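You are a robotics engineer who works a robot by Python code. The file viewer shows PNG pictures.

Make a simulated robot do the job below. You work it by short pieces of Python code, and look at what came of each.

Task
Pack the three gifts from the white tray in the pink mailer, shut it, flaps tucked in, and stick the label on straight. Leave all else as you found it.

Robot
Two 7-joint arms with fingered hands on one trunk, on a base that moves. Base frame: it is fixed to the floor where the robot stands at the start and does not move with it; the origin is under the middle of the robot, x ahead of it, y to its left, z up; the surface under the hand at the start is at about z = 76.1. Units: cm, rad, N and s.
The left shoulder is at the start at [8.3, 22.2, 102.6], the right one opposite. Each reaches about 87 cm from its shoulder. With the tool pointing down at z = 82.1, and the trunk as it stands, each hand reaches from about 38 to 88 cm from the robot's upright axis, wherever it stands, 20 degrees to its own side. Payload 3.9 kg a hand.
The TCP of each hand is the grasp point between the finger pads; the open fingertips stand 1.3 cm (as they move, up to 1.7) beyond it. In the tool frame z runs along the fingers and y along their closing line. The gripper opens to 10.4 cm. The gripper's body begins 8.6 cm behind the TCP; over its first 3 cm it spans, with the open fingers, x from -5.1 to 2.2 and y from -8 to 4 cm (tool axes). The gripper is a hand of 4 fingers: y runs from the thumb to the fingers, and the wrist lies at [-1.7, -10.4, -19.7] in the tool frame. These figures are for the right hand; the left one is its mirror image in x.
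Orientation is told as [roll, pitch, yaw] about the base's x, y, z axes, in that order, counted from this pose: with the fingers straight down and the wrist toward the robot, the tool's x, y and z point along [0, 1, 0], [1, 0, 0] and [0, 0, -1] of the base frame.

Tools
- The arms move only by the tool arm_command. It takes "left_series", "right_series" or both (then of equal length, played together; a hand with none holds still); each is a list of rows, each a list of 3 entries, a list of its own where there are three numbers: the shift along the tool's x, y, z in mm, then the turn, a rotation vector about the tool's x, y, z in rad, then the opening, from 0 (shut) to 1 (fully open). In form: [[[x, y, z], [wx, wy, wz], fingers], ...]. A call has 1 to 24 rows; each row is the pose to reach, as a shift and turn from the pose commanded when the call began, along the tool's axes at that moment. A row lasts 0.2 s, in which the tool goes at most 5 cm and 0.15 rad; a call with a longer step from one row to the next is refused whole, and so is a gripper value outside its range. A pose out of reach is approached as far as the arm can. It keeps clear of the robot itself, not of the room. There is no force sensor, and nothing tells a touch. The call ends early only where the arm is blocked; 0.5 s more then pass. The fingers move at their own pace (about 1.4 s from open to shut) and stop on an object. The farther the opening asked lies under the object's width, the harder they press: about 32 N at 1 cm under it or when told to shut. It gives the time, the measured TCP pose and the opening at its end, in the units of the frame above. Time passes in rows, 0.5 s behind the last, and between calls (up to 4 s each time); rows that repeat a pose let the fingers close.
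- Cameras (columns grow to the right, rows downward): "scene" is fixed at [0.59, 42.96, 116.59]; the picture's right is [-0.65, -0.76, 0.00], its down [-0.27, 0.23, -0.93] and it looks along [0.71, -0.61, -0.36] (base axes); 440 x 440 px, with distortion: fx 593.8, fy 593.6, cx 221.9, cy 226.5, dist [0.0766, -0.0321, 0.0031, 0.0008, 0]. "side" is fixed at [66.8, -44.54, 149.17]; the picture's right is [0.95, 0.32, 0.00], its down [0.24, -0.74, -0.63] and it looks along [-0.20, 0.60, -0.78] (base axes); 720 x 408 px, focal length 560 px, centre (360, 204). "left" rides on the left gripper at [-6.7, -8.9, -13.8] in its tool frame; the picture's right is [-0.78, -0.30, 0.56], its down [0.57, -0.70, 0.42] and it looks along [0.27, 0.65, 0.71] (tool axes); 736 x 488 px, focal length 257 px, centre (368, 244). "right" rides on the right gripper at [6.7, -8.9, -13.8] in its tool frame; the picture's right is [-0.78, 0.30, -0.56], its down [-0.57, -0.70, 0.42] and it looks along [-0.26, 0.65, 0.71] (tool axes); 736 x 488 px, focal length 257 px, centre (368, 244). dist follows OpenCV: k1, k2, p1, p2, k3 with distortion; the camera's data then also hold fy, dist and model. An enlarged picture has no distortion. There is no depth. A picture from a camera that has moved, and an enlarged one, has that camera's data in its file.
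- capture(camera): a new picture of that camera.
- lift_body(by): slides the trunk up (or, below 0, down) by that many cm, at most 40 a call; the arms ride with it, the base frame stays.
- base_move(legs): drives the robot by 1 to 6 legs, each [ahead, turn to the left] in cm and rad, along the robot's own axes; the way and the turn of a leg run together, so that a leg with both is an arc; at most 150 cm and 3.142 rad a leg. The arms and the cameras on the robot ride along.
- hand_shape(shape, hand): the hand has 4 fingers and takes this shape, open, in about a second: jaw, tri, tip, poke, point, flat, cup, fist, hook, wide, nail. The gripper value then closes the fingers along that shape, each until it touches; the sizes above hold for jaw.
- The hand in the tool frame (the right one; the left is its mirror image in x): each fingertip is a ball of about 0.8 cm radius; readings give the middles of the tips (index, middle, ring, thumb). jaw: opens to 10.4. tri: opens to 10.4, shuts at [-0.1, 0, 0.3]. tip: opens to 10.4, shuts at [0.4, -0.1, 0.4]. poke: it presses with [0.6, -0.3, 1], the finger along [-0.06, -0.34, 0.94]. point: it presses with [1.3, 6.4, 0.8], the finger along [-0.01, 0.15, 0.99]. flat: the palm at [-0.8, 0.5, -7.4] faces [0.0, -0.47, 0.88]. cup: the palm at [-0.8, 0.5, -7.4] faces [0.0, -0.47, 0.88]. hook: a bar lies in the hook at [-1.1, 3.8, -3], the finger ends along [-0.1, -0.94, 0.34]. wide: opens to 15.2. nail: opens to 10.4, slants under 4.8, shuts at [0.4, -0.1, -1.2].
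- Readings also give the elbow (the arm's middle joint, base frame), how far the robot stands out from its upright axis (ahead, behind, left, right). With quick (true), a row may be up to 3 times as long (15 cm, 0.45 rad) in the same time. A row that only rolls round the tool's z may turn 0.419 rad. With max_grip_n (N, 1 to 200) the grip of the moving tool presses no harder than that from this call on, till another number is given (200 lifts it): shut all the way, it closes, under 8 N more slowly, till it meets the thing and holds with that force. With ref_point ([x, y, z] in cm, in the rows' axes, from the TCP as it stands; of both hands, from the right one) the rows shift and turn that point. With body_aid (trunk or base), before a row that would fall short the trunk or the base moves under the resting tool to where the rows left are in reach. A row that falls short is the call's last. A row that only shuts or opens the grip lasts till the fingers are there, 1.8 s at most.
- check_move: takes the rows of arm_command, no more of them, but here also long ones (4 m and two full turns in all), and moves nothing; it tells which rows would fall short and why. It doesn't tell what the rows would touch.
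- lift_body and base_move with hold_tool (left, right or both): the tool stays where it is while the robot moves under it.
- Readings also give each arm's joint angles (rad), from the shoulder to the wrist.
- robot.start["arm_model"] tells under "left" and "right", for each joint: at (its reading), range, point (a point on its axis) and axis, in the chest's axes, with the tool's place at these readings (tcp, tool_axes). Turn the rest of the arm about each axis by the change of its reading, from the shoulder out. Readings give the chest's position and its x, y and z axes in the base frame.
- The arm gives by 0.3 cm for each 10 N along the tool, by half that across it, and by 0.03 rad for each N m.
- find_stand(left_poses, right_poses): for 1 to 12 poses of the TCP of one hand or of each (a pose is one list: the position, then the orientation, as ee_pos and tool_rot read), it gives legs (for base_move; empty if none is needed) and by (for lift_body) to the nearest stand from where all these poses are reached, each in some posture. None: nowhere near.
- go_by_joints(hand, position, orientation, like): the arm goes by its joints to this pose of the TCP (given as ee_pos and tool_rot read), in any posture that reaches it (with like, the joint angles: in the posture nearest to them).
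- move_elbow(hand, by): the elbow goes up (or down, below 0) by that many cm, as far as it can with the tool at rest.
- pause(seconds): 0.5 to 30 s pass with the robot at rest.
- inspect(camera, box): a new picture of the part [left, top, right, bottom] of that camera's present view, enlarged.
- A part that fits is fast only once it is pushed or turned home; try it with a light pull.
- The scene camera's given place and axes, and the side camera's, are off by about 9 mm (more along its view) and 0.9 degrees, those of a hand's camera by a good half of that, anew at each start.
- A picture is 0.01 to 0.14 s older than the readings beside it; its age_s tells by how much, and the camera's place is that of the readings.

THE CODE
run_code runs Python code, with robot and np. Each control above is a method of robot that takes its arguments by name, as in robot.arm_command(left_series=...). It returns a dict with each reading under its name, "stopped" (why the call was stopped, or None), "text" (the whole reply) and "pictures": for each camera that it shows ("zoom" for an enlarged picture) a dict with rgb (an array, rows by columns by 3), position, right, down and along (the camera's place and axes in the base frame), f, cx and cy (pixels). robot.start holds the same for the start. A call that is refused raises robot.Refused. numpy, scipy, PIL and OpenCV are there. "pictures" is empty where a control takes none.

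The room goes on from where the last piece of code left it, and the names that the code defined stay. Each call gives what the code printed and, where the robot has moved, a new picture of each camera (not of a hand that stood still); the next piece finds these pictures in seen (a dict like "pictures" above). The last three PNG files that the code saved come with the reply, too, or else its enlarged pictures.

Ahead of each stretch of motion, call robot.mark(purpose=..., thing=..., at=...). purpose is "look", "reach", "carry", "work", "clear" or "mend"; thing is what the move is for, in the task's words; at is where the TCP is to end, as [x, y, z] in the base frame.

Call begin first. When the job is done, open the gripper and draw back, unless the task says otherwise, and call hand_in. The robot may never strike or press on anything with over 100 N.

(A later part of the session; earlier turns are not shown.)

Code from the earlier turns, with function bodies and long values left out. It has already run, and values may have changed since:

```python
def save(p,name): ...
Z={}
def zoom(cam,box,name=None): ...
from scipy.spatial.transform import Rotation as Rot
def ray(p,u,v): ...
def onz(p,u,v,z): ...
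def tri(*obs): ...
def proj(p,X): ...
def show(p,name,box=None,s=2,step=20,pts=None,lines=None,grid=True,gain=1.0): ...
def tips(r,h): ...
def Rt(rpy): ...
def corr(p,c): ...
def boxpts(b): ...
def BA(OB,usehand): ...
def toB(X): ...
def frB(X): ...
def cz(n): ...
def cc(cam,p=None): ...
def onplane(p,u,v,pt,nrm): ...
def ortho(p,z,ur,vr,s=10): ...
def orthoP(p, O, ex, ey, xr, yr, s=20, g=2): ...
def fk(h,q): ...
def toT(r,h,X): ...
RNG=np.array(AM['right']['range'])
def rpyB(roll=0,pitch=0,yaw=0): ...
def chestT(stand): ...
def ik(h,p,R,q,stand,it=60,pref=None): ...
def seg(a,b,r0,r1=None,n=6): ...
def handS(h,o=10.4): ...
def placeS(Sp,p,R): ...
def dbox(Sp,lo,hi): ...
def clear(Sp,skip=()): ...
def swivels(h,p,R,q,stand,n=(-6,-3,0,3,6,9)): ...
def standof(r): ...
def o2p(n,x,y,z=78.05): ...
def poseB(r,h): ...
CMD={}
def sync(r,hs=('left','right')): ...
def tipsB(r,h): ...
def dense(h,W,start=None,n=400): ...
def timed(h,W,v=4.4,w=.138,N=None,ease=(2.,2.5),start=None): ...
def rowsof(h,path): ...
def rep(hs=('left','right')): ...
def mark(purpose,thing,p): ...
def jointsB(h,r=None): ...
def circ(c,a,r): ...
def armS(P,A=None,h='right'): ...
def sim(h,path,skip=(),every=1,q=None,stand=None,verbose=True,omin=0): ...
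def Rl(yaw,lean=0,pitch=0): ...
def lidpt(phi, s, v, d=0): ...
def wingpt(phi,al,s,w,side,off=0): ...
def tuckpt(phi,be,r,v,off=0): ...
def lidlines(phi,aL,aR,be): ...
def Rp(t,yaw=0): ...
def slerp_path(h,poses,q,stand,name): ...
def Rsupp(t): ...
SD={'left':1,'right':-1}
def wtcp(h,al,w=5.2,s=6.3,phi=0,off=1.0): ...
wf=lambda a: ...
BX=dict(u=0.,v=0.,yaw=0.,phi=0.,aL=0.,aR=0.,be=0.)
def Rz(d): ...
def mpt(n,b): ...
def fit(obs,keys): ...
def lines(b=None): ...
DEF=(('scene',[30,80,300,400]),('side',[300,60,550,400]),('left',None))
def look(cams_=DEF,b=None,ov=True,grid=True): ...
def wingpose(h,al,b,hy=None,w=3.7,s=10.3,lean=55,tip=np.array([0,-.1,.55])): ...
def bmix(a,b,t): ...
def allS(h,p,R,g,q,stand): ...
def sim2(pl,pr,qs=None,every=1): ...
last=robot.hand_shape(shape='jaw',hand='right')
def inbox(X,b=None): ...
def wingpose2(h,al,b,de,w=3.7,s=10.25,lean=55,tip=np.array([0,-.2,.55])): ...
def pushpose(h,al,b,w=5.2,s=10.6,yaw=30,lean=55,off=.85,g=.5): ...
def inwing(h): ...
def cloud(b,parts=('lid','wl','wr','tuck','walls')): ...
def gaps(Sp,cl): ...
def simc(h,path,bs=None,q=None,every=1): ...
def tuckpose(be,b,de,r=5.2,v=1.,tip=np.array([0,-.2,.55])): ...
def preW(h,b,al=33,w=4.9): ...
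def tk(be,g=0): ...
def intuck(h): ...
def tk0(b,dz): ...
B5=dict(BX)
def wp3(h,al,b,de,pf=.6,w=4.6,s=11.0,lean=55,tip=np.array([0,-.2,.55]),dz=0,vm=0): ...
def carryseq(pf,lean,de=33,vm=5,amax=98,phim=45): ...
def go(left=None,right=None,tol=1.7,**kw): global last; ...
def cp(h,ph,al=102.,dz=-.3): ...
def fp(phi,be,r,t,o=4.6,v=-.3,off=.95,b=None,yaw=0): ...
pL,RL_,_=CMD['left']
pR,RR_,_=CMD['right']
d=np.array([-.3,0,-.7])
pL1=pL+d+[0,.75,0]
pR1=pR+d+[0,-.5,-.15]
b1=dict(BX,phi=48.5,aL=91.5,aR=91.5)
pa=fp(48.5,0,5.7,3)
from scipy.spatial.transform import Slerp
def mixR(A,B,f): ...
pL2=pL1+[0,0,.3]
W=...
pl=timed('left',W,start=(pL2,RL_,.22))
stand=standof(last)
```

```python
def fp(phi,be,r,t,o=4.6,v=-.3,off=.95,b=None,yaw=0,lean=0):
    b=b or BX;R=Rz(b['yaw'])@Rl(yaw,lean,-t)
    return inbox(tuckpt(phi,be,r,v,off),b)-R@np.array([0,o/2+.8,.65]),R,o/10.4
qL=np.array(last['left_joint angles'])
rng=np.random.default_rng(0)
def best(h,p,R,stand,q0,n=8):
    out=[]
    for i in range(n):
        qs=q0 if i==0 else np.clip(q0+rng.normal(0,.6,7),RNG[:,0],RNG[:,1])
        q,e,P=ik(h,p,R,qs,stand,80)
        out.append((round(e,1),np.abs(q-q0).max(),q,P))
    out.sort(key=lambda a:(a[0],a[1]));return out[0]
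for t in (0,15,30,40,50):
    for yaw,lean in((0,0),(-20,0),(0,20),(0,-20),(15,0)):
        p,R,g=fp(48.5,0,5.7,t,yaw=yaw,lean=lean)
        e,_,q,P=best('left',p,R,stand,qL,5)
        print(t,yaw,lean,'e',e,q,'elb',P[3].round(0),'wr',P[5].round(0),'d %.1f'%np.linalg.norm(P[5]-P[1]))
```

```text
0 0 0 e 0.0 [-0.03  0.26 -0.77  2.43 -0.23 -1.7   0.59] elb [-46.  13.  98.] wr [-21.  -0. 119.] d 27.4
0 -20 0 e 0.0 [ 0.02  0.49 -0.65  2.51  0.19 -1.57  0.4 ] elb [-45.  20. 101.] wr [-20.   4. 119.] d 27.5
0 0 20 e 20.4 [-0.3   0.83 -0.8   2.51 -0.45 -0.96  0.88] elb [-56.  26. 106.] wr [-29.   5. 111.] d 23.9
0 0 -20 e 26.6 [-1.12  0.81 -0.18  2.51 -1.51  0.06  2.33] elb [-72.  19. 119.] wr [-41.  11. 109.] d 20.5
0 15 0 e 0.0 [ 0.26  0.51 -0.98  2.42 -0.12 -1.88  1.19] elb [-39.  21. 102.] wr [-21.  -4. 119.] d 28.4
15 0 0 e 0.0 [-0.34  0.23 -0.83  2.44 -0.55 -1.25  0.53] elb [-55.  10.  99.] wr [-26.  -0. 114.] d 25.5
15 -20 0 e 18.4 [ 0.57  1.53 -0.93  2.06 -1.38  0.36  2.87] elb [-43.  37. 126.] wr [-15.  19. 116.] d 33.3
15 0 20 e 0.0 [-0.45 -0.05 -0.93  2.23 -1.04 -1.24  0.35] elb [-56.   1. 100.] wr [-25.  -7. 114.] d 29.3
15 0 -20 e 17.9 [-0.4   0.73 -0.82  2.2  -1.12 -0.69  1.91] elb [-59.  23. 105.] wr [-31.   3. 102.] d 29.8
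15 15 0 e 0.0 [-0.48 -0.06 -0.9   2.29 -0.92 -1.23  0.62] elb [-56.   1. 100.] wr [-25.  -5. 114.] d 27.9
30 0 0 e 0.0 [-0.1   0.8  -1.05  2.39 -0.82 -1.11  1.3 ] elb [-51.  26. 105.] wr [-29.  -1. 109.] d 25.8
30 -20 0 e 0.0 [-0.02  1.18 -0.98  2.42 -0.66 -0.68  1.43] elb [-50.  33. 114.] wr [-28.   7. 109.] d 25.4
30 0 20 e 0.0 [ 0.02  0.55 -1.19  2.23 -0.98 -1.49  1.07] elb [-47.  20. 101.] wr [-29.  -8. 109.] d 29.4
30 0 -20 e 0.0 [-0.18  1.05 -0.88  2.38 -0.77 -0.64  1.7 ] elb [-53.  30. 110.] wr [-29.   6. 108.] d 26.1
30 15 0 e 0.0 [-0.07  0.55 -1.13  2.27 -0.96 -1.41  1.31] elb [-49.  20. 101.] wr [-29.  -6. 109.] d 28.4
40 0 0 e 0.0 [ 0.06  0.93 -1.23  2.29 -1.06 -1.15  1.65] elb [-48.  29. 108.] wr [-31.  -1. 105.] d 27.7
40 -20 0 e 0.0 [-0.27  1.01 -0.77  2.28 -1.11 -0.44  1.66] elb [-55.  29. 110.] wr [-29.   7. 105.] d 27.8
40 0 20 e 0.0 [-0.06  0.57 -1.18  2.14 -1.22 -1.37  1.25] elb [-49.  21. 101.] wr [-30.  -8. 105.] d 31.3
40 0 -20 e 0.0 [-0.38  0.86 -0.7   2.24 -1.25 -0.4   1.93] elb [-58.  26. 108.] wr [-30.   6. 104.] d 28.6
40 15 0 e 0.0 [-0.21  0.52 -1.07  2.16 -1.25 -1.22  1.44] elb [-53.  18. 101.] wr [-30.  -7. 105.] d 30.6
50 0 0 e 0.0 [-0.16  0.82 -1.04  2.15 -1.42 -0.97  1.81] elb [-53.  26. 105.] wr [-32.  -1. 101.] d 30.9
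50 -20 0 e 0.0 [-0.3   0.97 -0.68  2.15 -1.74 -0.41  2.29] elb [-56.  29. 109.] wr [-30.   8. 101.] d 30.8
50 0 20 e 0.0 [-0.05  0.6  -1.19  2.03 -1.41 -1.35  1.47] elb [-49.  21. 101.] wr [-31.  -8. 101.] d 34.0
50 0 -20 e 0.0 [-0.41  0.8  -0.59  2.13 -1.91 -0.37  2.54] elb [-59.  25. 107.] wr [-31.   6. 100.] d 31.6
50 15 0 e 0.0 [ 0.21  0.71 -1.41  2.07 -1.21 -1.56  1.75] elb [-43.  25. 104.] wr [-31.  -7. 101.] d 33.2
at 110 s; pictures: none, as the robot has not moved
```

```python
pa=fp(48.5,0,5.8,28)
print(pa)
W=[(pL2+[-3.2,.1,1.0],RL_,.25),(pL2+[-6.5,-.2,4.0],mixR(RL_,pa[1],.12),.3),(np.array([-13.5,7.,96.5]),mixR(RL_,pa[1],.45),.4),(np.array([-13.5,2.5,100.0]),mixR(RL_,pa[1],.8),.44),(pa[0]+[.2,0,2.6],pa[1],pa[2]),(pa[0]+[.4,0,.8],pa[1],pa[2])]
pl=timed('left',W,start=(pL2,RL_,.22))
print(len(pl))
q=simc('left',[(pL2,RL_,.22)]+pl,[b1]*(len(pl)+1))
_=sim2(pl,[(pR1,RR_,0)]*len(pl),every=4)
r=robot.check_move(left_series=rowsof('left',[(pL2,RL_,.22)]+pl));print(r['text'])
```

```text
(array([-10.47,  -1.25,  97.46]), array([[-0.05,  0.88,  0.47],
       [ 1.  ,  0.05,  0.03],
       [ 0.  ,  0.47, -0.88]]), 0.44230769230769224)
16
0 [-4.5  10.9  87.26] g0.22 e0.0 [-0.39  0.48 -0.54  2.03 -0.51 -0.72  2.47] elb [-57.  17. 102.] {'lid': 3.5, 'wl': -0.2, 'wr': 19.7, 'tuck': 3.9, 'walls': -0.1} arm 9.9 zmin 83.2
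1 [-5.52 10.95 87.5 ] g0.23 e0.0 [-0.42  0.49 -0.53  2.06 -0.52 -0.71  2.47] elb [-58.  17. 102.] {'lid': 4.0, 'wl': 0.2, 'wr': 19.8, 'tuck': 4.4, 'walls': 0.2} arm 11.0 zmin 83.5
2 [-8.42 10.99 88.69] g0.26 e0.0 [-0.52  0.53 -0.52  2.15 -0.55 -0.7   2.48] elb [-61.  17. 104.] {'lid': 5.1, 'wl': 1.6, 'wr': 20.1, 'tuck': 5.4, 'walls': 1.5} arm 13.9 zmin 84.6
3 [-10.49  10.81  90.58] g0.29 e0.0 [-0.58  0.61 -0.53  2.24 -0.59 -0.71  2.42] elb [-63.  19. 106.] {'lid': 4.9, 'wl': 3.2, 'wr': 20.5, 'tuck': 5.0, 'walls': 4.1} arm 16.2 zmin 86.6
4 [-11.58  10.44  92.16] g0.32 e0.0 [-0.61  0.67 -0.53  2.31 -0.63 -0.73  2.36] elb [-64.  20. 107.] {'lid': 4.8, 'wl': 4.4, 'wr': 20.7, 'tuck': 4.2, 'walls': 6.1} arm 17.7 zmin 88.4
5 [-12.44   9.67  93.58] g0.35 e0.0 [-0.62  0.73 -0.55  2.36 -0.68 -0.76  2.29] elb [-64.  21. 108.] {'lid': 5.1, 'wl': 5.3, 'wr': 20.6, 'tuck': 3.2, 'walls': 7.8} arm 18.8 zmin 90.2
6 [-13.09   8.64  94.83] g0.37 e0.0 [-0.62  0.79 -0.59  2.41 -0.72 -0.8   2.22] elb [-64.  23. 109.] {'lid': 5.7, 'wl': 6.2, 'wr': 20.4, 'tuck': 2.2, 'walls': 9.3} arm 19.8 zmin 91.8
7 [-13.45   7.55  95.95] g0.39 e0.0 [-0.59  0.83 -0.63  2.45 -0.74 -0.85  2.13] elb [-63.  24. 109.] {'lid': 6.3, 'wl': 7.0, 'wr': 20.0, 'tuck': 1.3, 'walls': 10.7} arm 20.5 zmin 93.3
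8 [-13.5    6.53  97.  ] g0.41 e0.0 [-0.54  0.87 -0.68  2.48 -0.75 -0.91  2.02] elb [-62.  25. 109.] {'lid': 6.8, 'wl': 7.7, 'wr': 19.6, 'tuck': 0.6, 'walls': 12.0} arm 21.0 zmin 94.8
9 [-13.5    5.57  98.08] g0.42 e0.0 [-0.62  0.65 -0.65  2.51 -0.74 -0.85  1.65] elb [-64.  19. 107.] {'lid': 7.5, 'wl': 8.4, 'wr': 19.4, 'tuck': 0.7, 'walls': 13.4} arm 21.5 zmin 96.1
10 [-13.5    4.59  99.05] g0.43 e5.1 [-0.65  0.57 -0.63  2.51 -0.84 -0.82  1.5 ] elb [-65.  17. 106.] {'lid': 8.0, 'wl': 9.1, 'wr': 19.1, 'tuck': 1.3, 'walls': 14.7} arm 21.4 zmin 96.9
11 [-13.5    3.54  99.75] g0.44 e7.4 [-0.7   0.39 -0.64  2.51 -0.88 -0.75  1.22] elb [-65.  11. 105.] {'lid': 8.6, 'wl': 9.7, 'wr': 18.2, 'tuck': 1.8, 'walls': 15.7} arm 21.0 zmin 97.4
12 [-13.48   2.33 100.01] g0.44 e6.4 [-0.85  0.06 -0.71  2.51 -0.81 -0.61  0.69] elb [-66.   1. 106.] {'lid': 8.8, 'wl': 10.4, 'wr': 17.0, 'tuck': 2.1, 'walls': 15.9} arm 21.0 zmin 97.6
13 [-12.63   0.88 100.03] g0.44 e0.0 [-0.75  0.14 -0.8   2.51 -0.75 -0.75  0.58] elb [-65.   4. 104.] {'lid': 8.4, 'wl': 10.7, 'wr': 15.3, 'tuck': 1.8, 'walls': 15.6} arm 21.5 zmin 97.5
14 [-11.14  -0.68 100.05] g0.44 e0.0 [-0.65  0.14 -0.83  2.46 -0.77 -0.81  0.51] elb [-62.   5. 103.] {'lid': 7.6, 'wl': 11.2, 'wr': 13.2, 'tuck': 1.9, 'walls': 15.0} arm 20.4 zmin 96.6
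15 [-10.13  -1.25  99.1 ] g0.44 e0.0 [-0.61  0.13 -0.82  2.41 -0.77 -0.81  0.49] elb [-61.   5. 102.] {'lid': 6.4, 'wl': 10.8, 'wr': 11.8, 'tuck': 1.5, 'walls': 13.7} arm 19.1 zmin 96.0
16 [-10.07  -1.25  98.26] g0.44 e0.0 [-0.61  0.13 -0.81  2.39 -0.77 -0.78  0.51] elb [-61.   5. 102.] {'lid': 5.6, 'wl': 10.3, 'wr': 11.3, 'tuck': 0.9, 'walls': 12.9} arm 18.7 zmin 95.7
0 gap 9.8 [-27.   6.  95.] | L e0.0 [-0.42  0.49 -0.53  2.06 -0.52 -0.71  2.47] [-58.  17. 102.] | R e0.0 [-0.25  0.23 -0.91  1.84 -0.97 -1.2   2.93] [-42. -42.  99.]
4 gap 12.9 [-34.   7. 101.] | L e0.0 [-0.62  0.73 -0.55  2.36 -0.68 -0.76  2.29] [-64.  21. 108.] | R e0.0 [-0.25  0.23 -0.91  1.84 -0.97 -1.2   2.93] [-42. -42.  99.]
8 gap 10.3 [-25.  -1. 110.] | L e0.0 [-0.62  0.65 -0.65  2.51 -0.75 -0.85  1.65] [-64.  19. 107.] | R e0.0 [-0.25  0.23 -0.91  1.84 -0.97 -1.2   2.93] [-42. -42.  99.]
12 gap 6.1 [-26.  -7. 109.] | L e0.0 [-0.65  0.3  -0.8   2.51 -0.78 -0.82  0.78] [-64.   9. 103.] | R e0.0 [-0.25  0.23 -0.91  1.84 -0.97 -1.2   2.93] [-42. -42.  99.]
15 gap 2.3 [-24.  -9. 106.] | L e0.0 [-0.5   0.29 -0.83  2.39 -0.79 -0.86  0.69] [-60.  10. 101.] | R e0.0 [-0.25  0.23 -0.91  1.84 -0.97 -1.2   2.93] [-42. -42.  99.]
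left hand would fall short: row 11, 12, 13, 14 (row 11: joint 4 at its end (1 is at the shoulder); short by 0.7 cm and 0.052 rad; another posture of the arm reaches the last pose; with body_aid the robot looks for a place from which the rows are in reach)
left fingertips at the last pose, as now bent (base frame): [[50.4, -6.7, 97.9], [49.9, -4.9, 98.0], [47.8, -4.0, 98.2], [48.4, -6.1, 97.5]]
at 110 s; pictures: scene, side
```

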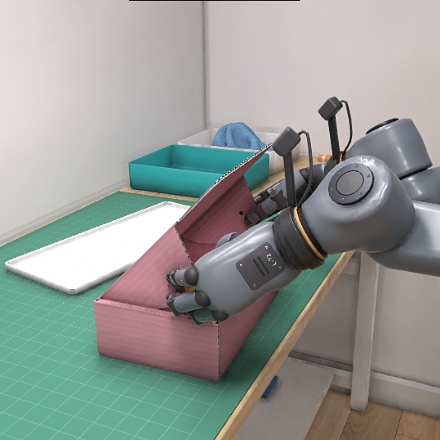

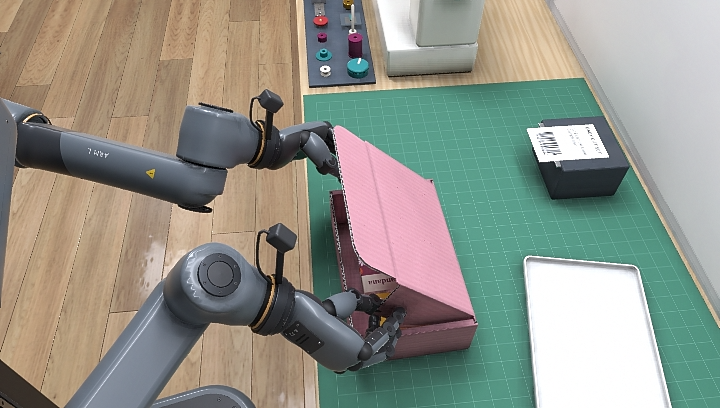

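```python
VC=2.0
pa=fp(48.5,0,5.8,26,v=VC-.6,yaw=-4)
print(pa)
W=[(pL2+[-3.2,.2,1.0],RL_,.25),(pL2+[-5.5,1.2,4.5],mixR(RL_,pa[1],.12),.3),(np.array([-11,13.,97.]),mixR(RL_,pa[1],.45),.4),(np.array([-10.6,9.5,101.0]),mixR(RL_,pa[1],.8),.44),(pa[0]+[.2,1.2,3.0],pa[1],pa[2]),(pa[0]+[.4,0,.8],pa[1],pa[2])]
pl=timed('left',W,start=(pL2,RL_,.22))
print(len(pl))
q=simc('left',[(pL2,RL_,.22)]+pl,[b1]*(len(pl)+1))
_=sim2(pl,[(pR1,RR_,0)]*len(pl),every=4)
r=robot.check_move(left_series=rowsof('left',[(pL2,RL_,.22)]+pl));print(r['text'])
```

```text
(array([-10.6 ,   0.66,  97.57]), array([[ 0.01,  0.9 ,  0.44],
       [ 1.  , -0.01, -0.01],
       [ 0.  ,  0.44, -0.9 ]]), 0.44230769230769224)
16
0 [-4.5  10.9  87.26] g0.22 e0.0 [-0.39  0.48 -0.54  2.03 -0.51 -0.72  2.47] elb [-57.  17. 102.] {'lid': 3.5, 'wl': -0.2, 'wr': 19.7, 'tuck': 3.9, 'walls': -0.1} arm 9.9 zmin 83.2
1 [-5.57 10.94 87.48] g0.23 e0.0 [-0.42  0.49 -0.53  2.06 -0.52 -0.71  2.47] elb [-58.  17. 102.] {'lid': 4.1, 'wl': 0.2, 'wr': 19.8, 'tuck': 4.4, 'walls': 0.1} arm 11.0 zmin 83.4
2 [-8.43 11.28 88.93] g0.26 e0.0 [-0.52  0.54 -0.52  2.16 -0.54 -0.7   2.47] elb [-61.  17. 104.] {'lid': 5.0, 'wl': 1.9, 'wr': 20.4, 'tuck': 5.2, 'walls': 1.8} arm 14.0 zmin 84.8
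3 [-9.78 11.95 91.15] g0.29 e0.0 [-0.56  0.65 -0.5   2.25 -0.53 -0.71  2.4 ] elb [-62.  20. 106.] {'lid': 4.6, 'wl': 3.5, 'wr': 21.5, 'tuck': 4.7, 'walls': 4.7} arm 16.0 zmin 87.2
4 [-10.3   12.34  92.87] g0.32 e0.0 [-0.57  0.74 -0.49  2.31 -0.53 -0.72  2.33] elb [-62.  22. 108.] {'lid': 4.4, 'wl': 4.4, 'wr': 22.2, 'tuck': 4.1, 'walls': 6.8} arm 17.1 zmin 89.2
5 [-10.65  12.64  94.27] g0.35 e0.0 [-0.57  0.83 -0.47  2.35 -0.52 -0.72  2.27] elb [-62.  24. 109.] {'lid': 4.7, 'wl': 5.1, 'wr': 22.8, 'tuck': 3.7, 'walls': 8.6} arm 18.0 zmin 90.9
6 [-10.88  12.87  95.48] g0.37 e0.0 [-0.57  0.92 -0.46  2.39 -0.52 -0.72  2.21] elb [-62.  26. 111.] {'lid': 5.1, 'wl': 5.6, 'wr': 23.3, 'tuck': 3.6, 'walls': 10.3} arm 18.7 zmin 92.5
7 [-10.99  12.99  96.6 ] g0.39 e0.0 [-0.56  1.   -0.44  2.42 -0.51 -0.73  2.14] elb [-61.  28. 112.] {'lid': 5.6, 'wl': 6.1, 'wr': 23.8, 'tuck': 3.4, 'walls': 11.8} arm 19.3 zmin 94.0
8 [-10.98  12.89  97.78] g0.41 e0.0 [-0.54  1.09 -0.44  2.45 -0.5  -0.75  2.07] elb [-60.  30. 114.] {'lid': 6.1, 'wl': 6.7, 'wr': 24.1, 'tuck': 3.4, 'walls': 13.2} arm 19.7 zmin 95.6
9 [-10.9   12.36  99.03] g0.42 e0.0 [-0.51  1.17 -0.44  2.49 -0.49 -0.77  2.  ] elb [-59.  31. 116.] {'lid': 6.7, 'wl': 7.3, 'wr': 24.1, 'tuck': 3.3, 'walls': 14.2} arm 20.0 zmin 97.1
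10 [-10.78  11.48 100.13] g0.43 e4.1 [-0.55  1.26 -0.37  2.49 -0.54 -0.74  2.  ] elb [-59.  32. 118.] {'lid': 7.3, 'wl': 7.9, 'wr': 23.8, 'tuck': 3.3, 'walls': 15.1} arm 20.9 zmin 98.0
11 [-10.66  10.33 100.85] g0.44 e2.2 [-0.26  1.43 -0.65  2.49 -0.58 -0.81  2.07] elb [-53.  35. 121.] {'lid': 7.6, 'wl': 8.2, 'wr': 23.2, 'tuck': 3.2, 'walls': 15.6} arm 19.5 zmin 98.6
12 [-10.57   8.84 100.99] g0.44 e2.8 [-0.37  1.07 -0.57  2.49 -0.49 -0.79  1.51] elb [-57.  30. 112.] {'lid': 7.7, 'wl': 8.3, 'wr': 21.8, 'tuck': 3.0, 'walls': 15.7} arm 18.3 zmin 98.6
13 [-10.53   6.39 100.93] g0.44 e3.1 [-0.25  1.07 -0.72  2.49 -0.55 -0.88  1.44] elb [-54.  31. 112.] {'lid': 7.8, 'wl': 8.5, 'wr': 19.2, 'tuck': 2.9, 'walls': 15.6} arm 18.1 zmin 98.5
14 [-10.44   2.8  100.69] g0.44 e4.6 [-0.25  1.07 -0.8   2.49 -0.66 -0.84  1.38] elb [-55.  31. 111.] {'lid': 7.7, 'wl': 9.5, 'wr': 15.7, 'tuck': 2.8, 'walls': 15.4} arm 19.0 zmin 98.2
15 [-10.27   0.98  99.18] g0.44 e0.0 [-0.24  0.75 -0.85  2.5  -0.58 -1.02  1.  ] elb [-54.  24. 105.] {'lid': 6.3, 'wl': 9.3, 'wr': 13.4, 'tuck': 1.5, 'walls': 13.9} arm 19.1 zmin 96.7
16 [-10.2    0.66  98.37] g0.44 e0.0 [-0.24  0.74 -0.86  2.47 -0.6  -1.    1.01] elb [-54.  24. 104.] {'lid': 5.6, 'wl': 9.0, 'wr': 12.8, 'tuck': 0.9, 'walls': 13.1} arm 18.7 zmin 95.9
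0 gap 9.8 [-27.   6.  95.] | L e0.0 [-0.42  0.49 -0.53  2.06 -0.52 -0.71  2.47] [-58.  17. 102.] | R e0.0 [-0.25  0.23 -0.91  1.84 -0.97 -1.2   2.93] [-42. -42.  99.]
4 gap 15.6 [-32.  10. 101.] | L e0.0 [-0.57  0.83 -0.47  2.35 -0.52 -0.72  2.27] [-62.  24. 109.] | R e0.0 [-0.25  0.23 -0.91  1.84 -0.97 -1.2   2.93] [-42. -42.  99.]
8 gap 16.5 [-22.   6. 111.] | L e0.0 [-0.51  1.17 -0.44  2.49 -0.49 -0.77  2.  ] [-59.  31. 116.] | R e0.0 [-0.25  0.23 -0.91  1.84 -0.97 -1.2   2.93] [-42. -42.  99.]
12 gap 10.7 [-24.  -0. 110.] | L e3.1 [-0.25  1.07 -0.72  2.49 -0.55 -0.88  1.44] [-54.  31. 112.] | R e0.0 [-0.25  0.23 -0.91  1.84 -0.97 -1.2   2.93] [-42. -42.  99.]
15 gap 4.5 [-24.  -6. 107.] | L e0.0 [-0.24  0.74 -0.86  2.47 -0.6  -1.    1.01] [-54.  24. 104.] | R e0.0 [-0.25  0.23 -0.91  1.84 -0.97 -1.2   2.93] [-42. -42.  99.]
left hand would fall short: row 12, 13, 14, 15, 16, 17 (row 12: joint 3, 4 at its end (1 is at the shoulder); short by 1.4 cm and 0.122 rad; another posture of the arm reaches the last pose; with body_aid the robot looks for a place from which the rows are in reach)
left fingertips at the last pose, as now bent (base frame): [[49.5, -5.1, 97.9], [49.1, -3.3, 98.1], [47.1, -2.2, 98.3], [47.5, -4.3, 97.6]]
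at 110 s; pictures: scene, side
```

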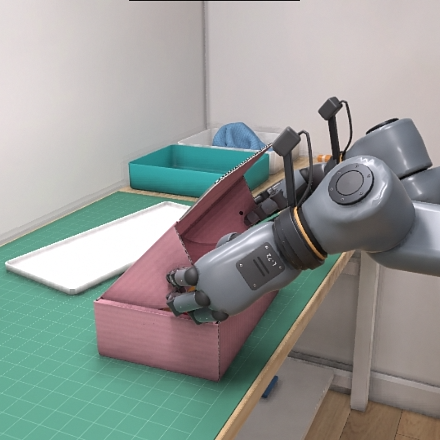

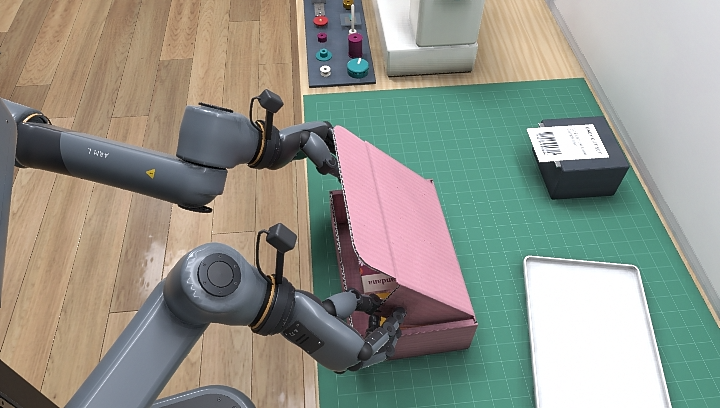

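```python
VC=3.0
pa=fp(48.5,0,5.8,34,v=VC-.6,yaw=-2)
print(pa)
Rm=Rz(3)@Rl(-10,0,-42)
W=[(pL2+[-3.2,.2,1.0],RL_,.25),(pL2+[-5.3,1.2,4.5],mixR(RL_,Rm,.15),.3),(np.array([-10.3,13.3,96.]),mixR(RL_,Rm,.55),.4),(np.array([-9.2,11,99.2]),mixR(RL_,Rm,.95),.44),(pa[0]+[.9,1.8,2.0],mixR(Rm,pa[1],.7),pa[2]),(pa[0]+[.4,0,.6],pa[1],pa[2])]
pl=timed('left',W,start=(pL2,RL_,.22))
print(len(pl))
q=simc('left',[(pL2,RL_,.22)]+pl,[b1]*(len(pl)+1))
_=sim2(pl,[(pR1,RR_,0)]*len(pl),every=4)
r=robot.check_move(left_series=rowsof('left',[(pL2,RL_,.22)]+pl));print(r['text'])
```

```text
(array([-10.51,   1.56,  97.15]), array([[-0.02,  0.83,  0.56],
       [ 1.  ,  0.02,  0.01],
       [ 0.  ,  0.56, -0.83]]), 0.44230769230769224)
18
0 [-4.5  10.9  87.26] g0.22 e0.0 [-0.39  0.48 -0.54  2.03 -0.51 -0.72  2.47] elb [-57.  17. 102.] {'lid': 3.5, 'wl': -0.2, 'wr': 19.7, 'tuck': 3.9, 'walls': -0.1} arm 9.9 zmin 83.2
1 [-5.53 10.94 87.5 ] g0.23 e0.0 [-0.42  0.49 -0.53  2.06 -0.52 -0.71  2.47] elb [-58.  17. 102.] {'lid': 4.0, 'wl': 0.2, 'wr': 19.8, 'tuck': 4.4, 'walls': 0.2} arm 11.0 zmin 83.5
2 [-8.31 11.25 88.84] g0.26 e0.0 [-0.52  0.53 -0.52  2.15 -0.54 -0.7   2.47] elb [-61.  17. 104.] {'lid': 5.0, 'wl': 1.8, 'wr': 20.3, 'tuck': 5.2, 'walls': 1.7} arm 13.9 zmin 84.7
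3 [-9.43 11.77 90.64] g0.28 e0.0 [-0.56  0.6  -0.5   2.21 -0.6  -0.68  2.43] elb [-62.  19. 105.] {'lid': 4.5, 'wl': 3.1, 'wr': 21.2, 'tuck': 4.7, 'walls': 4.1} arm 15.6 zmin 86.7
4 [-9.83 12.15 91.93] g0.30 e0.0 [-0.58  0.65 -0.49  2.24 -0.65 -0.65  2.39] elb [-63.  20. 106.] {'lid': 4.2, 'wl': 3.8, 'wr': 21.8, 'tuck': 4.2, 'walls': 5.8} arm 16.5 zmin 88.2
5 [-10.    12.49  92.97] g0.33 e0.0 [-0.59  0.7  -0.47  2.25 -0.7  -0.63  2.35] elb [-63.  21. 107.] {'lid': 4.1, 'wl': 4.3, 'wr': 22.3, 'tuck': 3.9, 'walls': 7.2} arm 17.2 zmin 89.6
6 [-10.13  12.79  93.83] g0.35 e0.0 [-0.6   0.75 -0.45  2.26 -0.76 -0.59  2.32] elb [-63.  22. 108.] {'lid': 4.3, 'wl': 4.7, 'wr': 22.7, 'tuck': 3.6, 'walls': 8.6} arm 17.7 zmin 90.8
7 [-10.22  13.04  94.56] g0.37 e0.0 [-0.61  0.79 -0.43  2.26 -0.82 -0.55  2.29] elb [-63.  23. 109.] {'lid': 4.5, 'wl': 5.0, 'wr': 23.2, 'tuck': 3.5, 'walls': 9.8} arm 18.2 zmin 91.9
8 [-10.28  13.22  95.24] g0.38 e0.0 [-0.61  0.82 -0.41  2.26 -0.89 -0.51  2.26] elb [-63.  24. 110.] {'lid': 4.8, 'wl': 5.3, 'wr': 23.6, 'tuck': 3.4, 'walls': 10.2} arm 18.6 zmin 93.1
9 [-10.3   13.3   95.93] g0.40 e0.0 [-0.62  0.86 -0.38  2.26 -0.95 -0.47  2.23] elb [-63.  25. 110.] {'lid': 5.1, 'wl': 5.6, 'wr': 24.0, 'tuck': 3.2, 'walls': 10.7} arm 19.0 zmin 93.7
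10 [-10.22  13.25  96.63] g0.41 e0.0 [-0.62  0.89 -0.36  2.25 -1.02 -0.43  2.21] elb [-63.  25. 111.] {'lid': 5.4, 'wl': 6.0, 'wr': 24.3, 'tuck': 3.0, 'walls': 11.1} arm 19.3 zmin 94.2
11 [-10.04  13.09  97.29] g0.42 e0.0 [-0.62  0.9  -0.32  2.25 -1.11 -0.37  2.2 ] elb [-63.  26. 111.] {'lid': 5.7, 'wl': 6.2, 'wr': 24.4, 'tuck': 3.0, 'walls': 11.5} arm 19.4 zmin 94.6
12 [-9.81 12.83 97.92] g0.42 e0.0 [-0.62  0.91 -0.29  2.24 -1.21 -0.31  2.2 ] elb [-63.  26. 111.] {'lid': 6.0, 'wl': 6.6, 'wr': 24.5, 'tuck': 3.0, 'walls': 11.8} arm 19.4 zmin 95.0
13 [-9.55 12.43 98.51] g0.43 e0.0 [-0.61  0.92 -0.26  2.23 -1.3  -0.26  2.19] elb [-63.  26. 112.] {'lid': 6.3, 'wl': 6.9, 'wr': 24.2, 'tuck': 3.0, 'walls': 12.2} arm 19.3 zmin 95.4
14 [-9.28 11.7  99.06] g0.44 e0.0 [-0.58  0.98 -0.28  2.25 -1.3  -0.27  2.11] elb [-62.  28. 112.] {'lid': 6.6, 'wl': 7.2, 'wr': 23.2, 'tuck': 2.5, 'walls': 12.6} arm 19.0 zmin 95.9
15 [-9.28  8.59 99.19] g0.44 e0.0 [-0.44  1.09 -0.53  2.34 -1.02 -0.53  1.76] elb [-58.  30. 113.] {'lid': 6.4, 'wl': 7.1, 'wr': 20.2, 'tuck': 1.6, 'walls': 12.9} arm 18.0 zmin 96.1
16 [-9.52  4.35 99.16] g0.44 e0.0 [-0.27  1.03 -0.78  2.4  -0.9  -0.77  1.52] elb [-55.  30. 111.] {'lid': 6.5, 'wl': 7.8, 'wr': 16.4, 'tuck': 1.9, 'walls': 13.1} arm 18.0 zmin 96.2
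17 [-9.92  2.12 98.35] g0.44 e0.0 [-0.21  0.93 -0.9   2.4  -0.88 -0.9   1.4 ] elb [-54.  28. 108.] {'lid': 5.9, 'wl': 8.3, 'wr': 14.2, 'tuck': 1.3, 'walls': 12.6} arm 18.4 zmin 95.5
18 [-10.11   1.56  97.75] g0.44 e0.0 [-0.2   0.9  -0.93  2.39 -0.88 -0.93  1.39] elb [-54.  27. 107.] {'lid': 5.4, 'wl': 8.3, 'wr': 13.5, 'tuck': 0.7, 'walls': 12.1} arm 18.4 zmin 94.9
0 gap 9.8 [-27.   6.  95.] | L e0.0 [-0.42  0.49 -0.53  2.06 -0.52 -0.71  2.47] [-58.  17. 102.] | R e0.0 [-0.25  0.23 -0.91  1.84 -0.97 -1.2   2.93] [-42. -42.  99.]
4 gap 14.3 [-32.  10.  98.] | L e0.0 [-0.59  0.7  -0.47  2.25 -0.7  -0.63  2.35] [-63.  21. 107.] | R e0.0 [-0.25  0.23 -0.91  1.84 -0.97 -1.2   2.93] [-42. -42.  99.]
8 gap 15.1 [-25.   7. 107.] | L e0.0 [-0.62  0.86 -0.38  2.26 -0.95 -0.47  2.23] [-63.  25. 110.] | R e0.0 [-0.25  0.23 -0.91  1.84 -0.97 -1.2   2.93] [-42. -42.  99.]
12 gap 14.4 [-25.   7. 104.] | L e0.0 [-0.61  0.92 -0.26  2.23 -1.3  -0.26  2.19] [-63.  26. 112.] | R e0.0 [-0.25  0.23 -0.91  1.84 -0.97 -1.2   2.93] [-42. -42.  99.]
16 gap 4.0 [-25.  -5. 105.] | L e0.0 [-0.21  0.93 -0.9   2.4  -0.88 -0.9   1.4 ] [-54.  28. 108.] | R e0.0 [-0.25  0.23 -0.91  1.84 -0.97 -1.2   2.93] [-42. -42.  99.]
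17 gap 3.2 [-25.  -5. 104.] | L e0.0 [-0.2   0.9  -0.93  2.39 -0.88 -0.93  1.39] [-54.  27. 107.] | R e0.0 [-0.25  0.23 -0.91  1.84 -0.97 -1.2   2.93] [-42. -42.  99.]
every row is in reach
left fingertips at the last pose, as now bent (base frame): [[49.2, -4.2, 97.4], [48.7, -2.4, 97.6], [46.6, -1.4, 97.6], [47.2, -3.5, 96.9]]
at 110 s; pictures: scene, side
```

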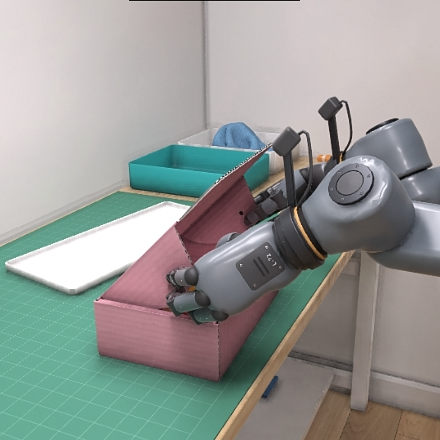

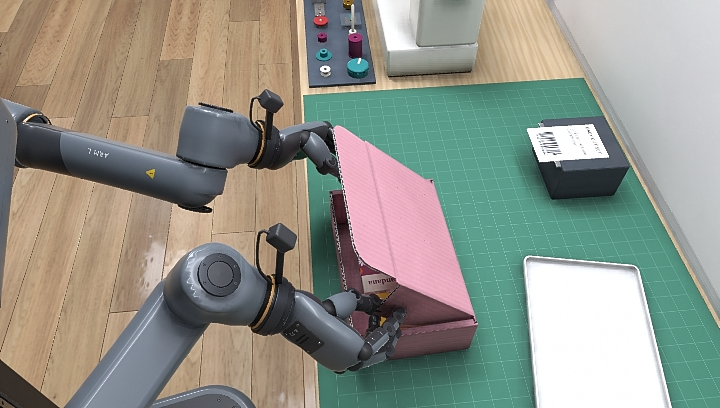

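```python
pR1=pR+[-.35,-.5,-1.05]
pL1=pL+[-.1,.7,-.1];pL2=np.array([-4.4,11.0,87.9])
pl=[(pL*.6+pL1*.4,RL_,0),(pL1,RL_,0),(pL1,RL_,.1),(pL2*.5+pL1*.5,RL_,.2),(pL2,RL_,.22),(pL2,RL_,.22)]
pr=[(pR+[-.05,-.25,-.1],RR_,0),(pR+[-.15,-.5,-.35],RR_,0),(pR+[-.25,-.5,-.7],RR_,0),(pR1,RR_,0),(pR1,RR_,0),(pR1,RR_,0)]
mark('clear','left side flap of the mailer',pL2)
go(left=pl,right=pr)
look((('scene',[30,80,300,400]),('side',[300,60,550,400]),('left',None)),grid=True)
```

```text
t 112.0 left tcp [-4.25 11.01 87.83] err [ 0.15  0.01 -0.07] [ 0.24  0.06 -0.06] open 2.64 q [-0.389, 0.483, -0.534, 2.051, -0.496, -0.735, 2.457] elbow [-57.25  17.23 102.  ]
  tipsT [[-0.91, 2.23, 0.31], [1.14, 2.03, 0.46], [3.08, 2.16, -0.01], [0.1, -2.43, 0.27]] 
  tipsB [[-2.77, 12.93, 87.67], [-3.91, 12.49, 86.01], [-5.34, 12.63, 84.62], [-4.88, 8.72, 88.43]]
t 112.0 right tcp [ -3.11 -11.73  87.07] err [0.26 0.07 0.46] [ 0.02 -1.16 -1.25] open 0.0 q [-0.255, 0.22, -0.918, 1.826, -1.007, -1.215, 2.951] elbow [-41.67 -41.27  98.78]
  tipsT [[0.7, 0.46, 0.39], [-1.08, 1.05, 0.47], [-2.93, -0.22, -0.19], [-0.77, -0.8, 0.03]] 
  tipsB [[-2.24, -11.95, 87.31], [-2.96, -12.33, 85.62], [-5.0, -11.5, 84.82], [-3.85, -10.99, 86.69]]
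  stand [-48.17 -15.75   0.2  126.79]
at 112 s; pictures: scene, right, left, side, a.png, b.png, c.png
```

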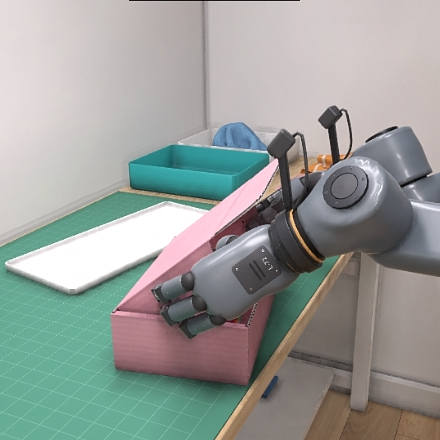

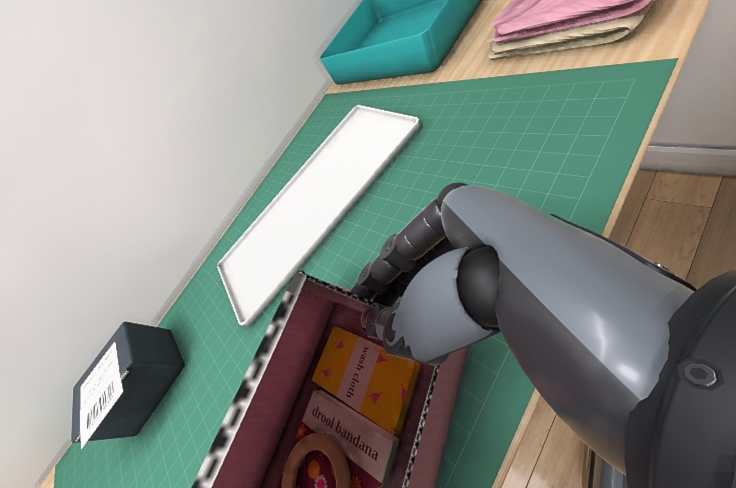

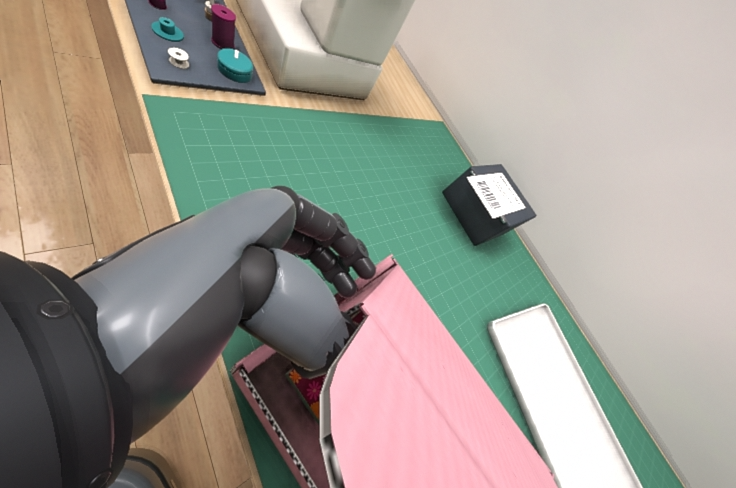

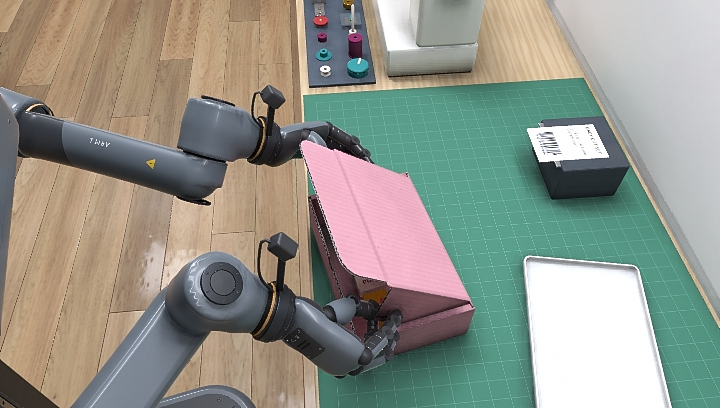

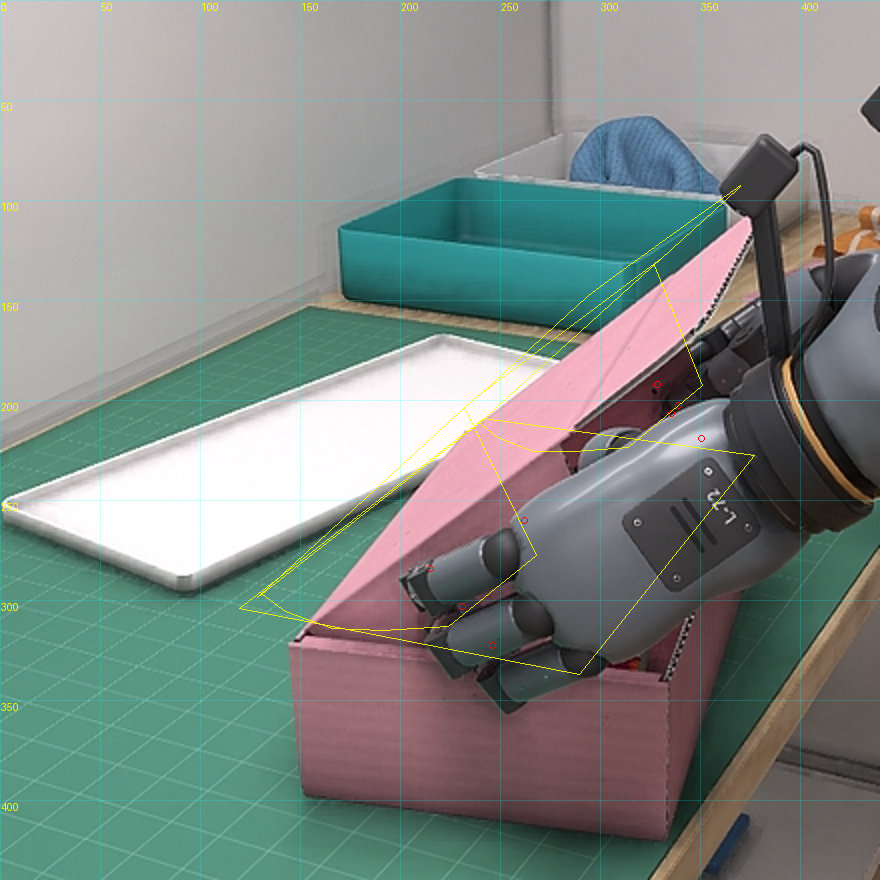

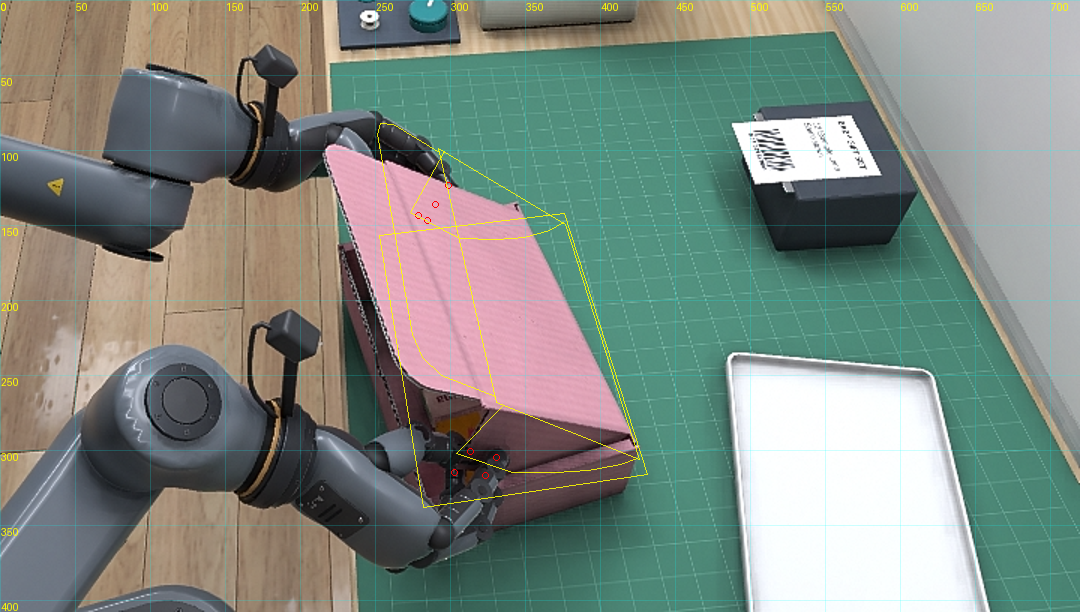

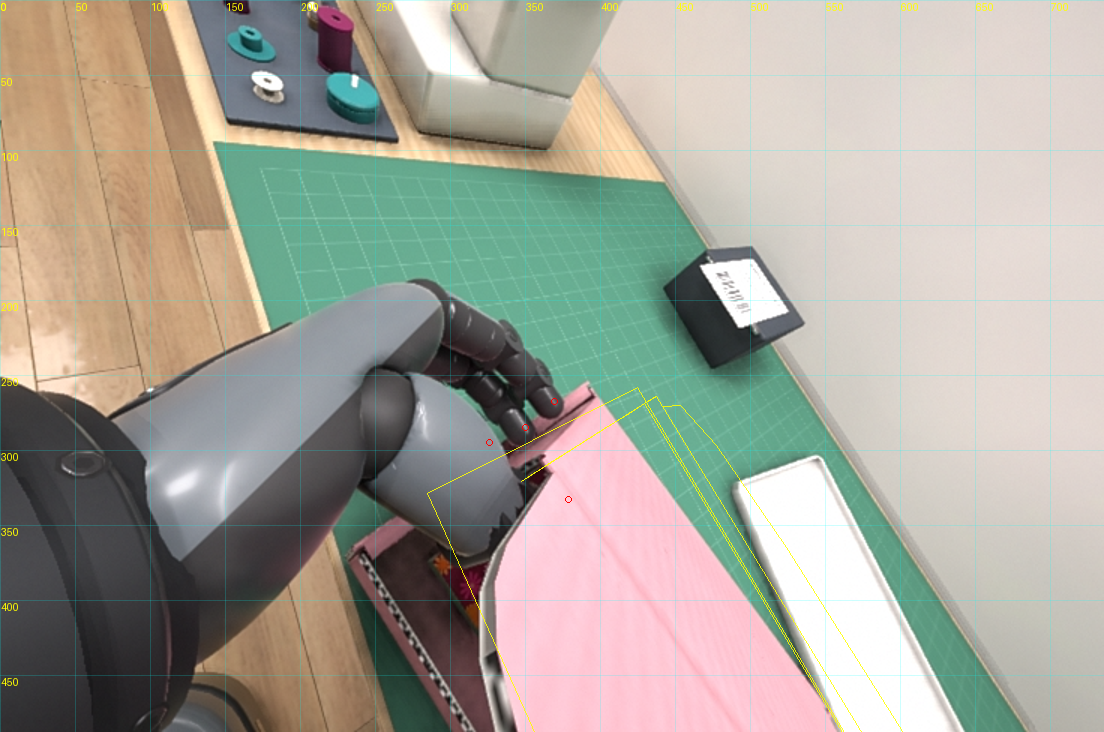

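```python
BX0=dict(BX)
S_,D_,L_=Z['Lscene'],Z['Lside'],Z['Lleft']
fit([(S_,'BLt',145,322),(S_,'BLb',152,398),(S_,'FLt',334,342),(S_,'FLb',334,420),(D_,'BLt',346,136),(D_,'FLt',226,163),(D_,'BRt',427,303),(D_,'CR',326,268),(L_,'BLt',393,255),(L_,'FLt',231,372),(L_,'CL',361,303)],['u','v','yaw','phi'])
look((('scene',[60,110,320,400]),('side',[280,110,520,380]),('right',None)),grid=True)
for n in ['FLb','FRb','BLb','BRb']: print(n,mpt(n,BX))
inwing('left');inwing('right')
```

```text
{'u': -1.86, 'v': 0.21, 'yaw': 12.02, 'phi': 48.82, 'aL': 93, 'aR': 93, 'be': 0.0, 'pitch': 0.0} res [ 0.15 -0.08  0.06 -0.17  0.07 -0.05 -0.   -0.06 -0.21 -0.06 -0.12  0.21 -0.09 -0.45 -0.21  0.24 -0.06 -0.    0.27 -0.31  0.35  0.01]
FLb [-12.31  10.74  76.16]
FRb [ -7.11 -13.67  76.16]
BLb [ 3.39 14.08 76.16]
BRb [  8.59 -10.32  76.16]
left w,s,n [[0.85, 7.31, 1.43], [2.9, 7.12, 1.34], [4.82, 7.24, 1.88], [2.41, 10.03, -2.17]] normal in tool [ 0.08  0.79 -0.6 ]
right w,s,n [[4.23, 10.59, 0.78], [6.0, 10.06, 1.1], [7.86, 10.9, -0.04], [5.67, 11.21, -0.41]] normal in tool [ 0.11  0.92 -0.37]
at 112 s; pictures: a.png, b.png, c.png
```

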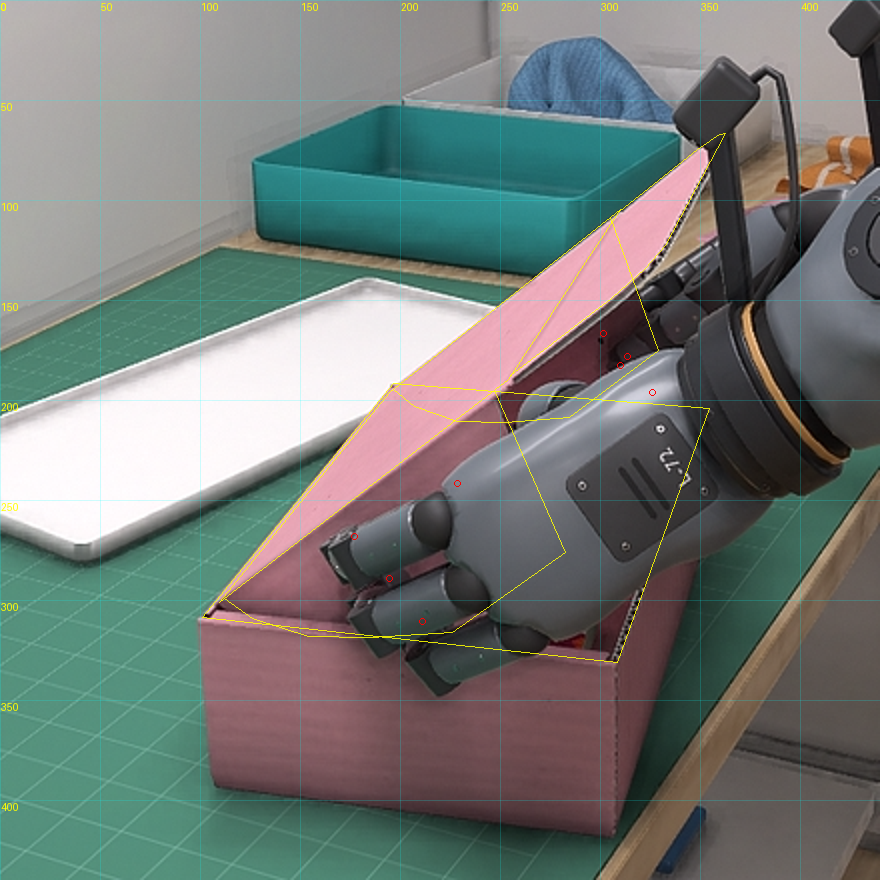

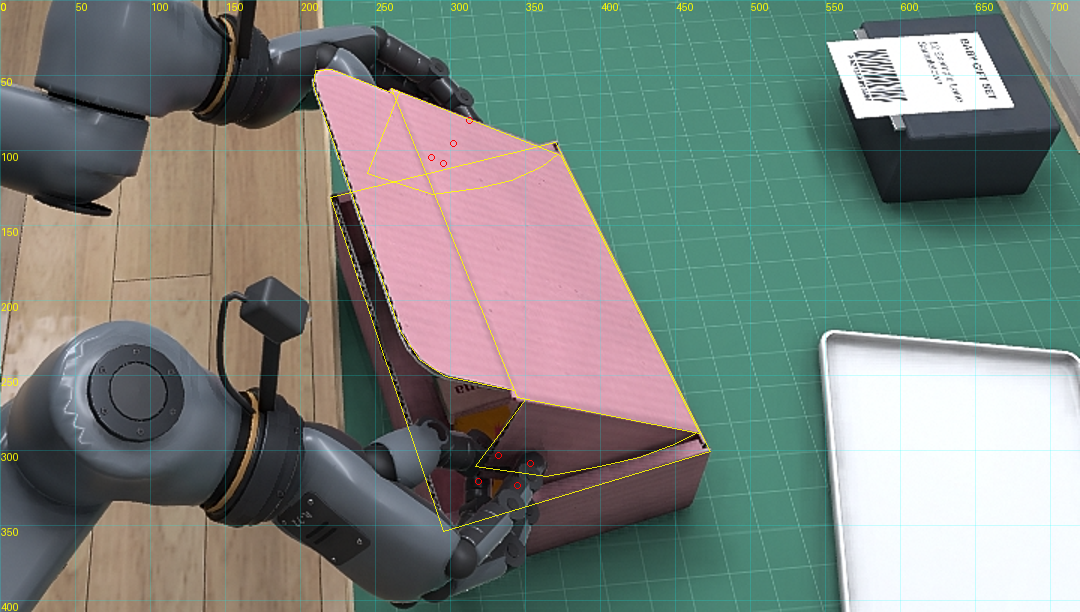

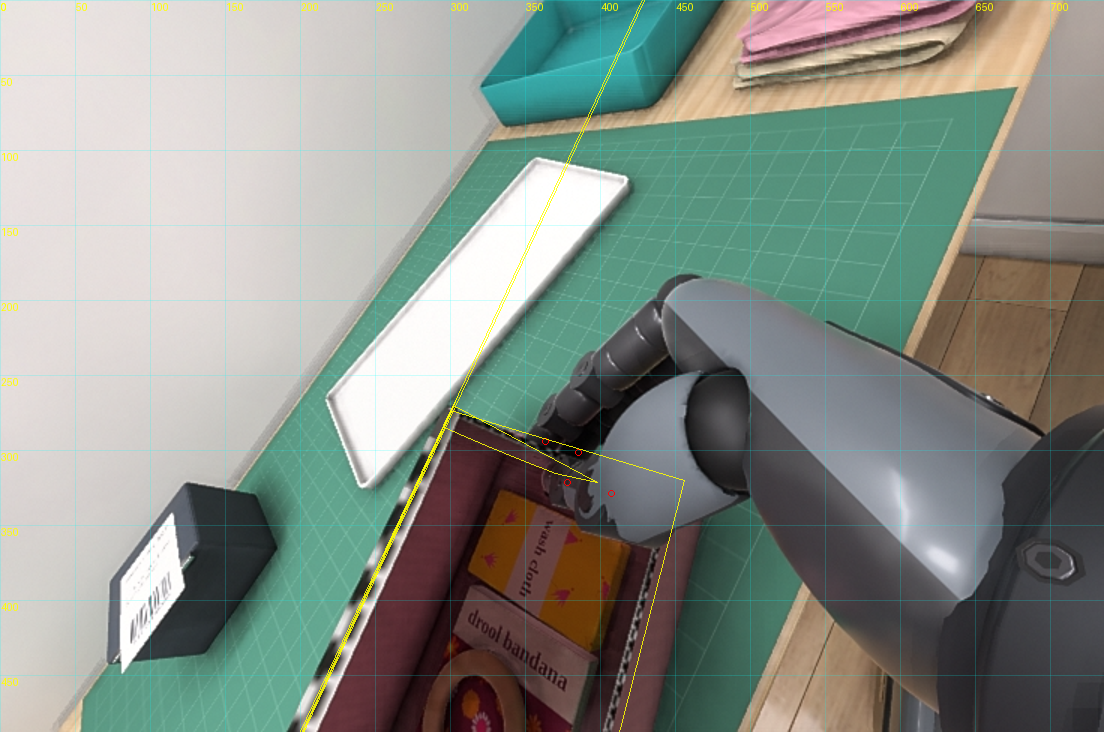

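```python
BX['aL']=BX['aR']=92
p,R=poseB(last,'left');Sh=placeS(handS('left',2.7),p,R);cl=cloud(BX);print(gaps(Sh,cl))
for k in('wl','lid','tuck','walls'):
    d=cl[k].query(Sh[:,:3])[0]-Sh[:,3]-.15;i=d.argmin();print(k,i,d[i].round(2),handS('left',2.7)[i])
p,R=poseB(last,'right');Sh=placeS(handS('right',0),p,R);print(gaps(Sh,cl))
look((('left',[240,240,440,400]),('side',[290,120,400,210]),('right',[310,240,480,390])),ov=False,grid=False)
```

```text
{'lid': 0.6, 'wl': -1.2, 'wr': 19.3, 'tuck': 1.4, 'walls': 0.2}
wl 34 -1.19 [-0.   -2.44 -3.35  1.32]
lid 0 0.64 [-0.83  2.15  0.35  0.85]
tuck 35 1.36 [-0.   -2.52 -4.9   1.5 ]
walls 20 0.24 [3.13 2.15 0.   0.85]
{'lid': 3.4, 'wl': 20.6, 'wr': -0.9, 'tuck': 3.7, 'walls': -0.1}
at 112 s; pictures: a.png, b.png, c.png
```

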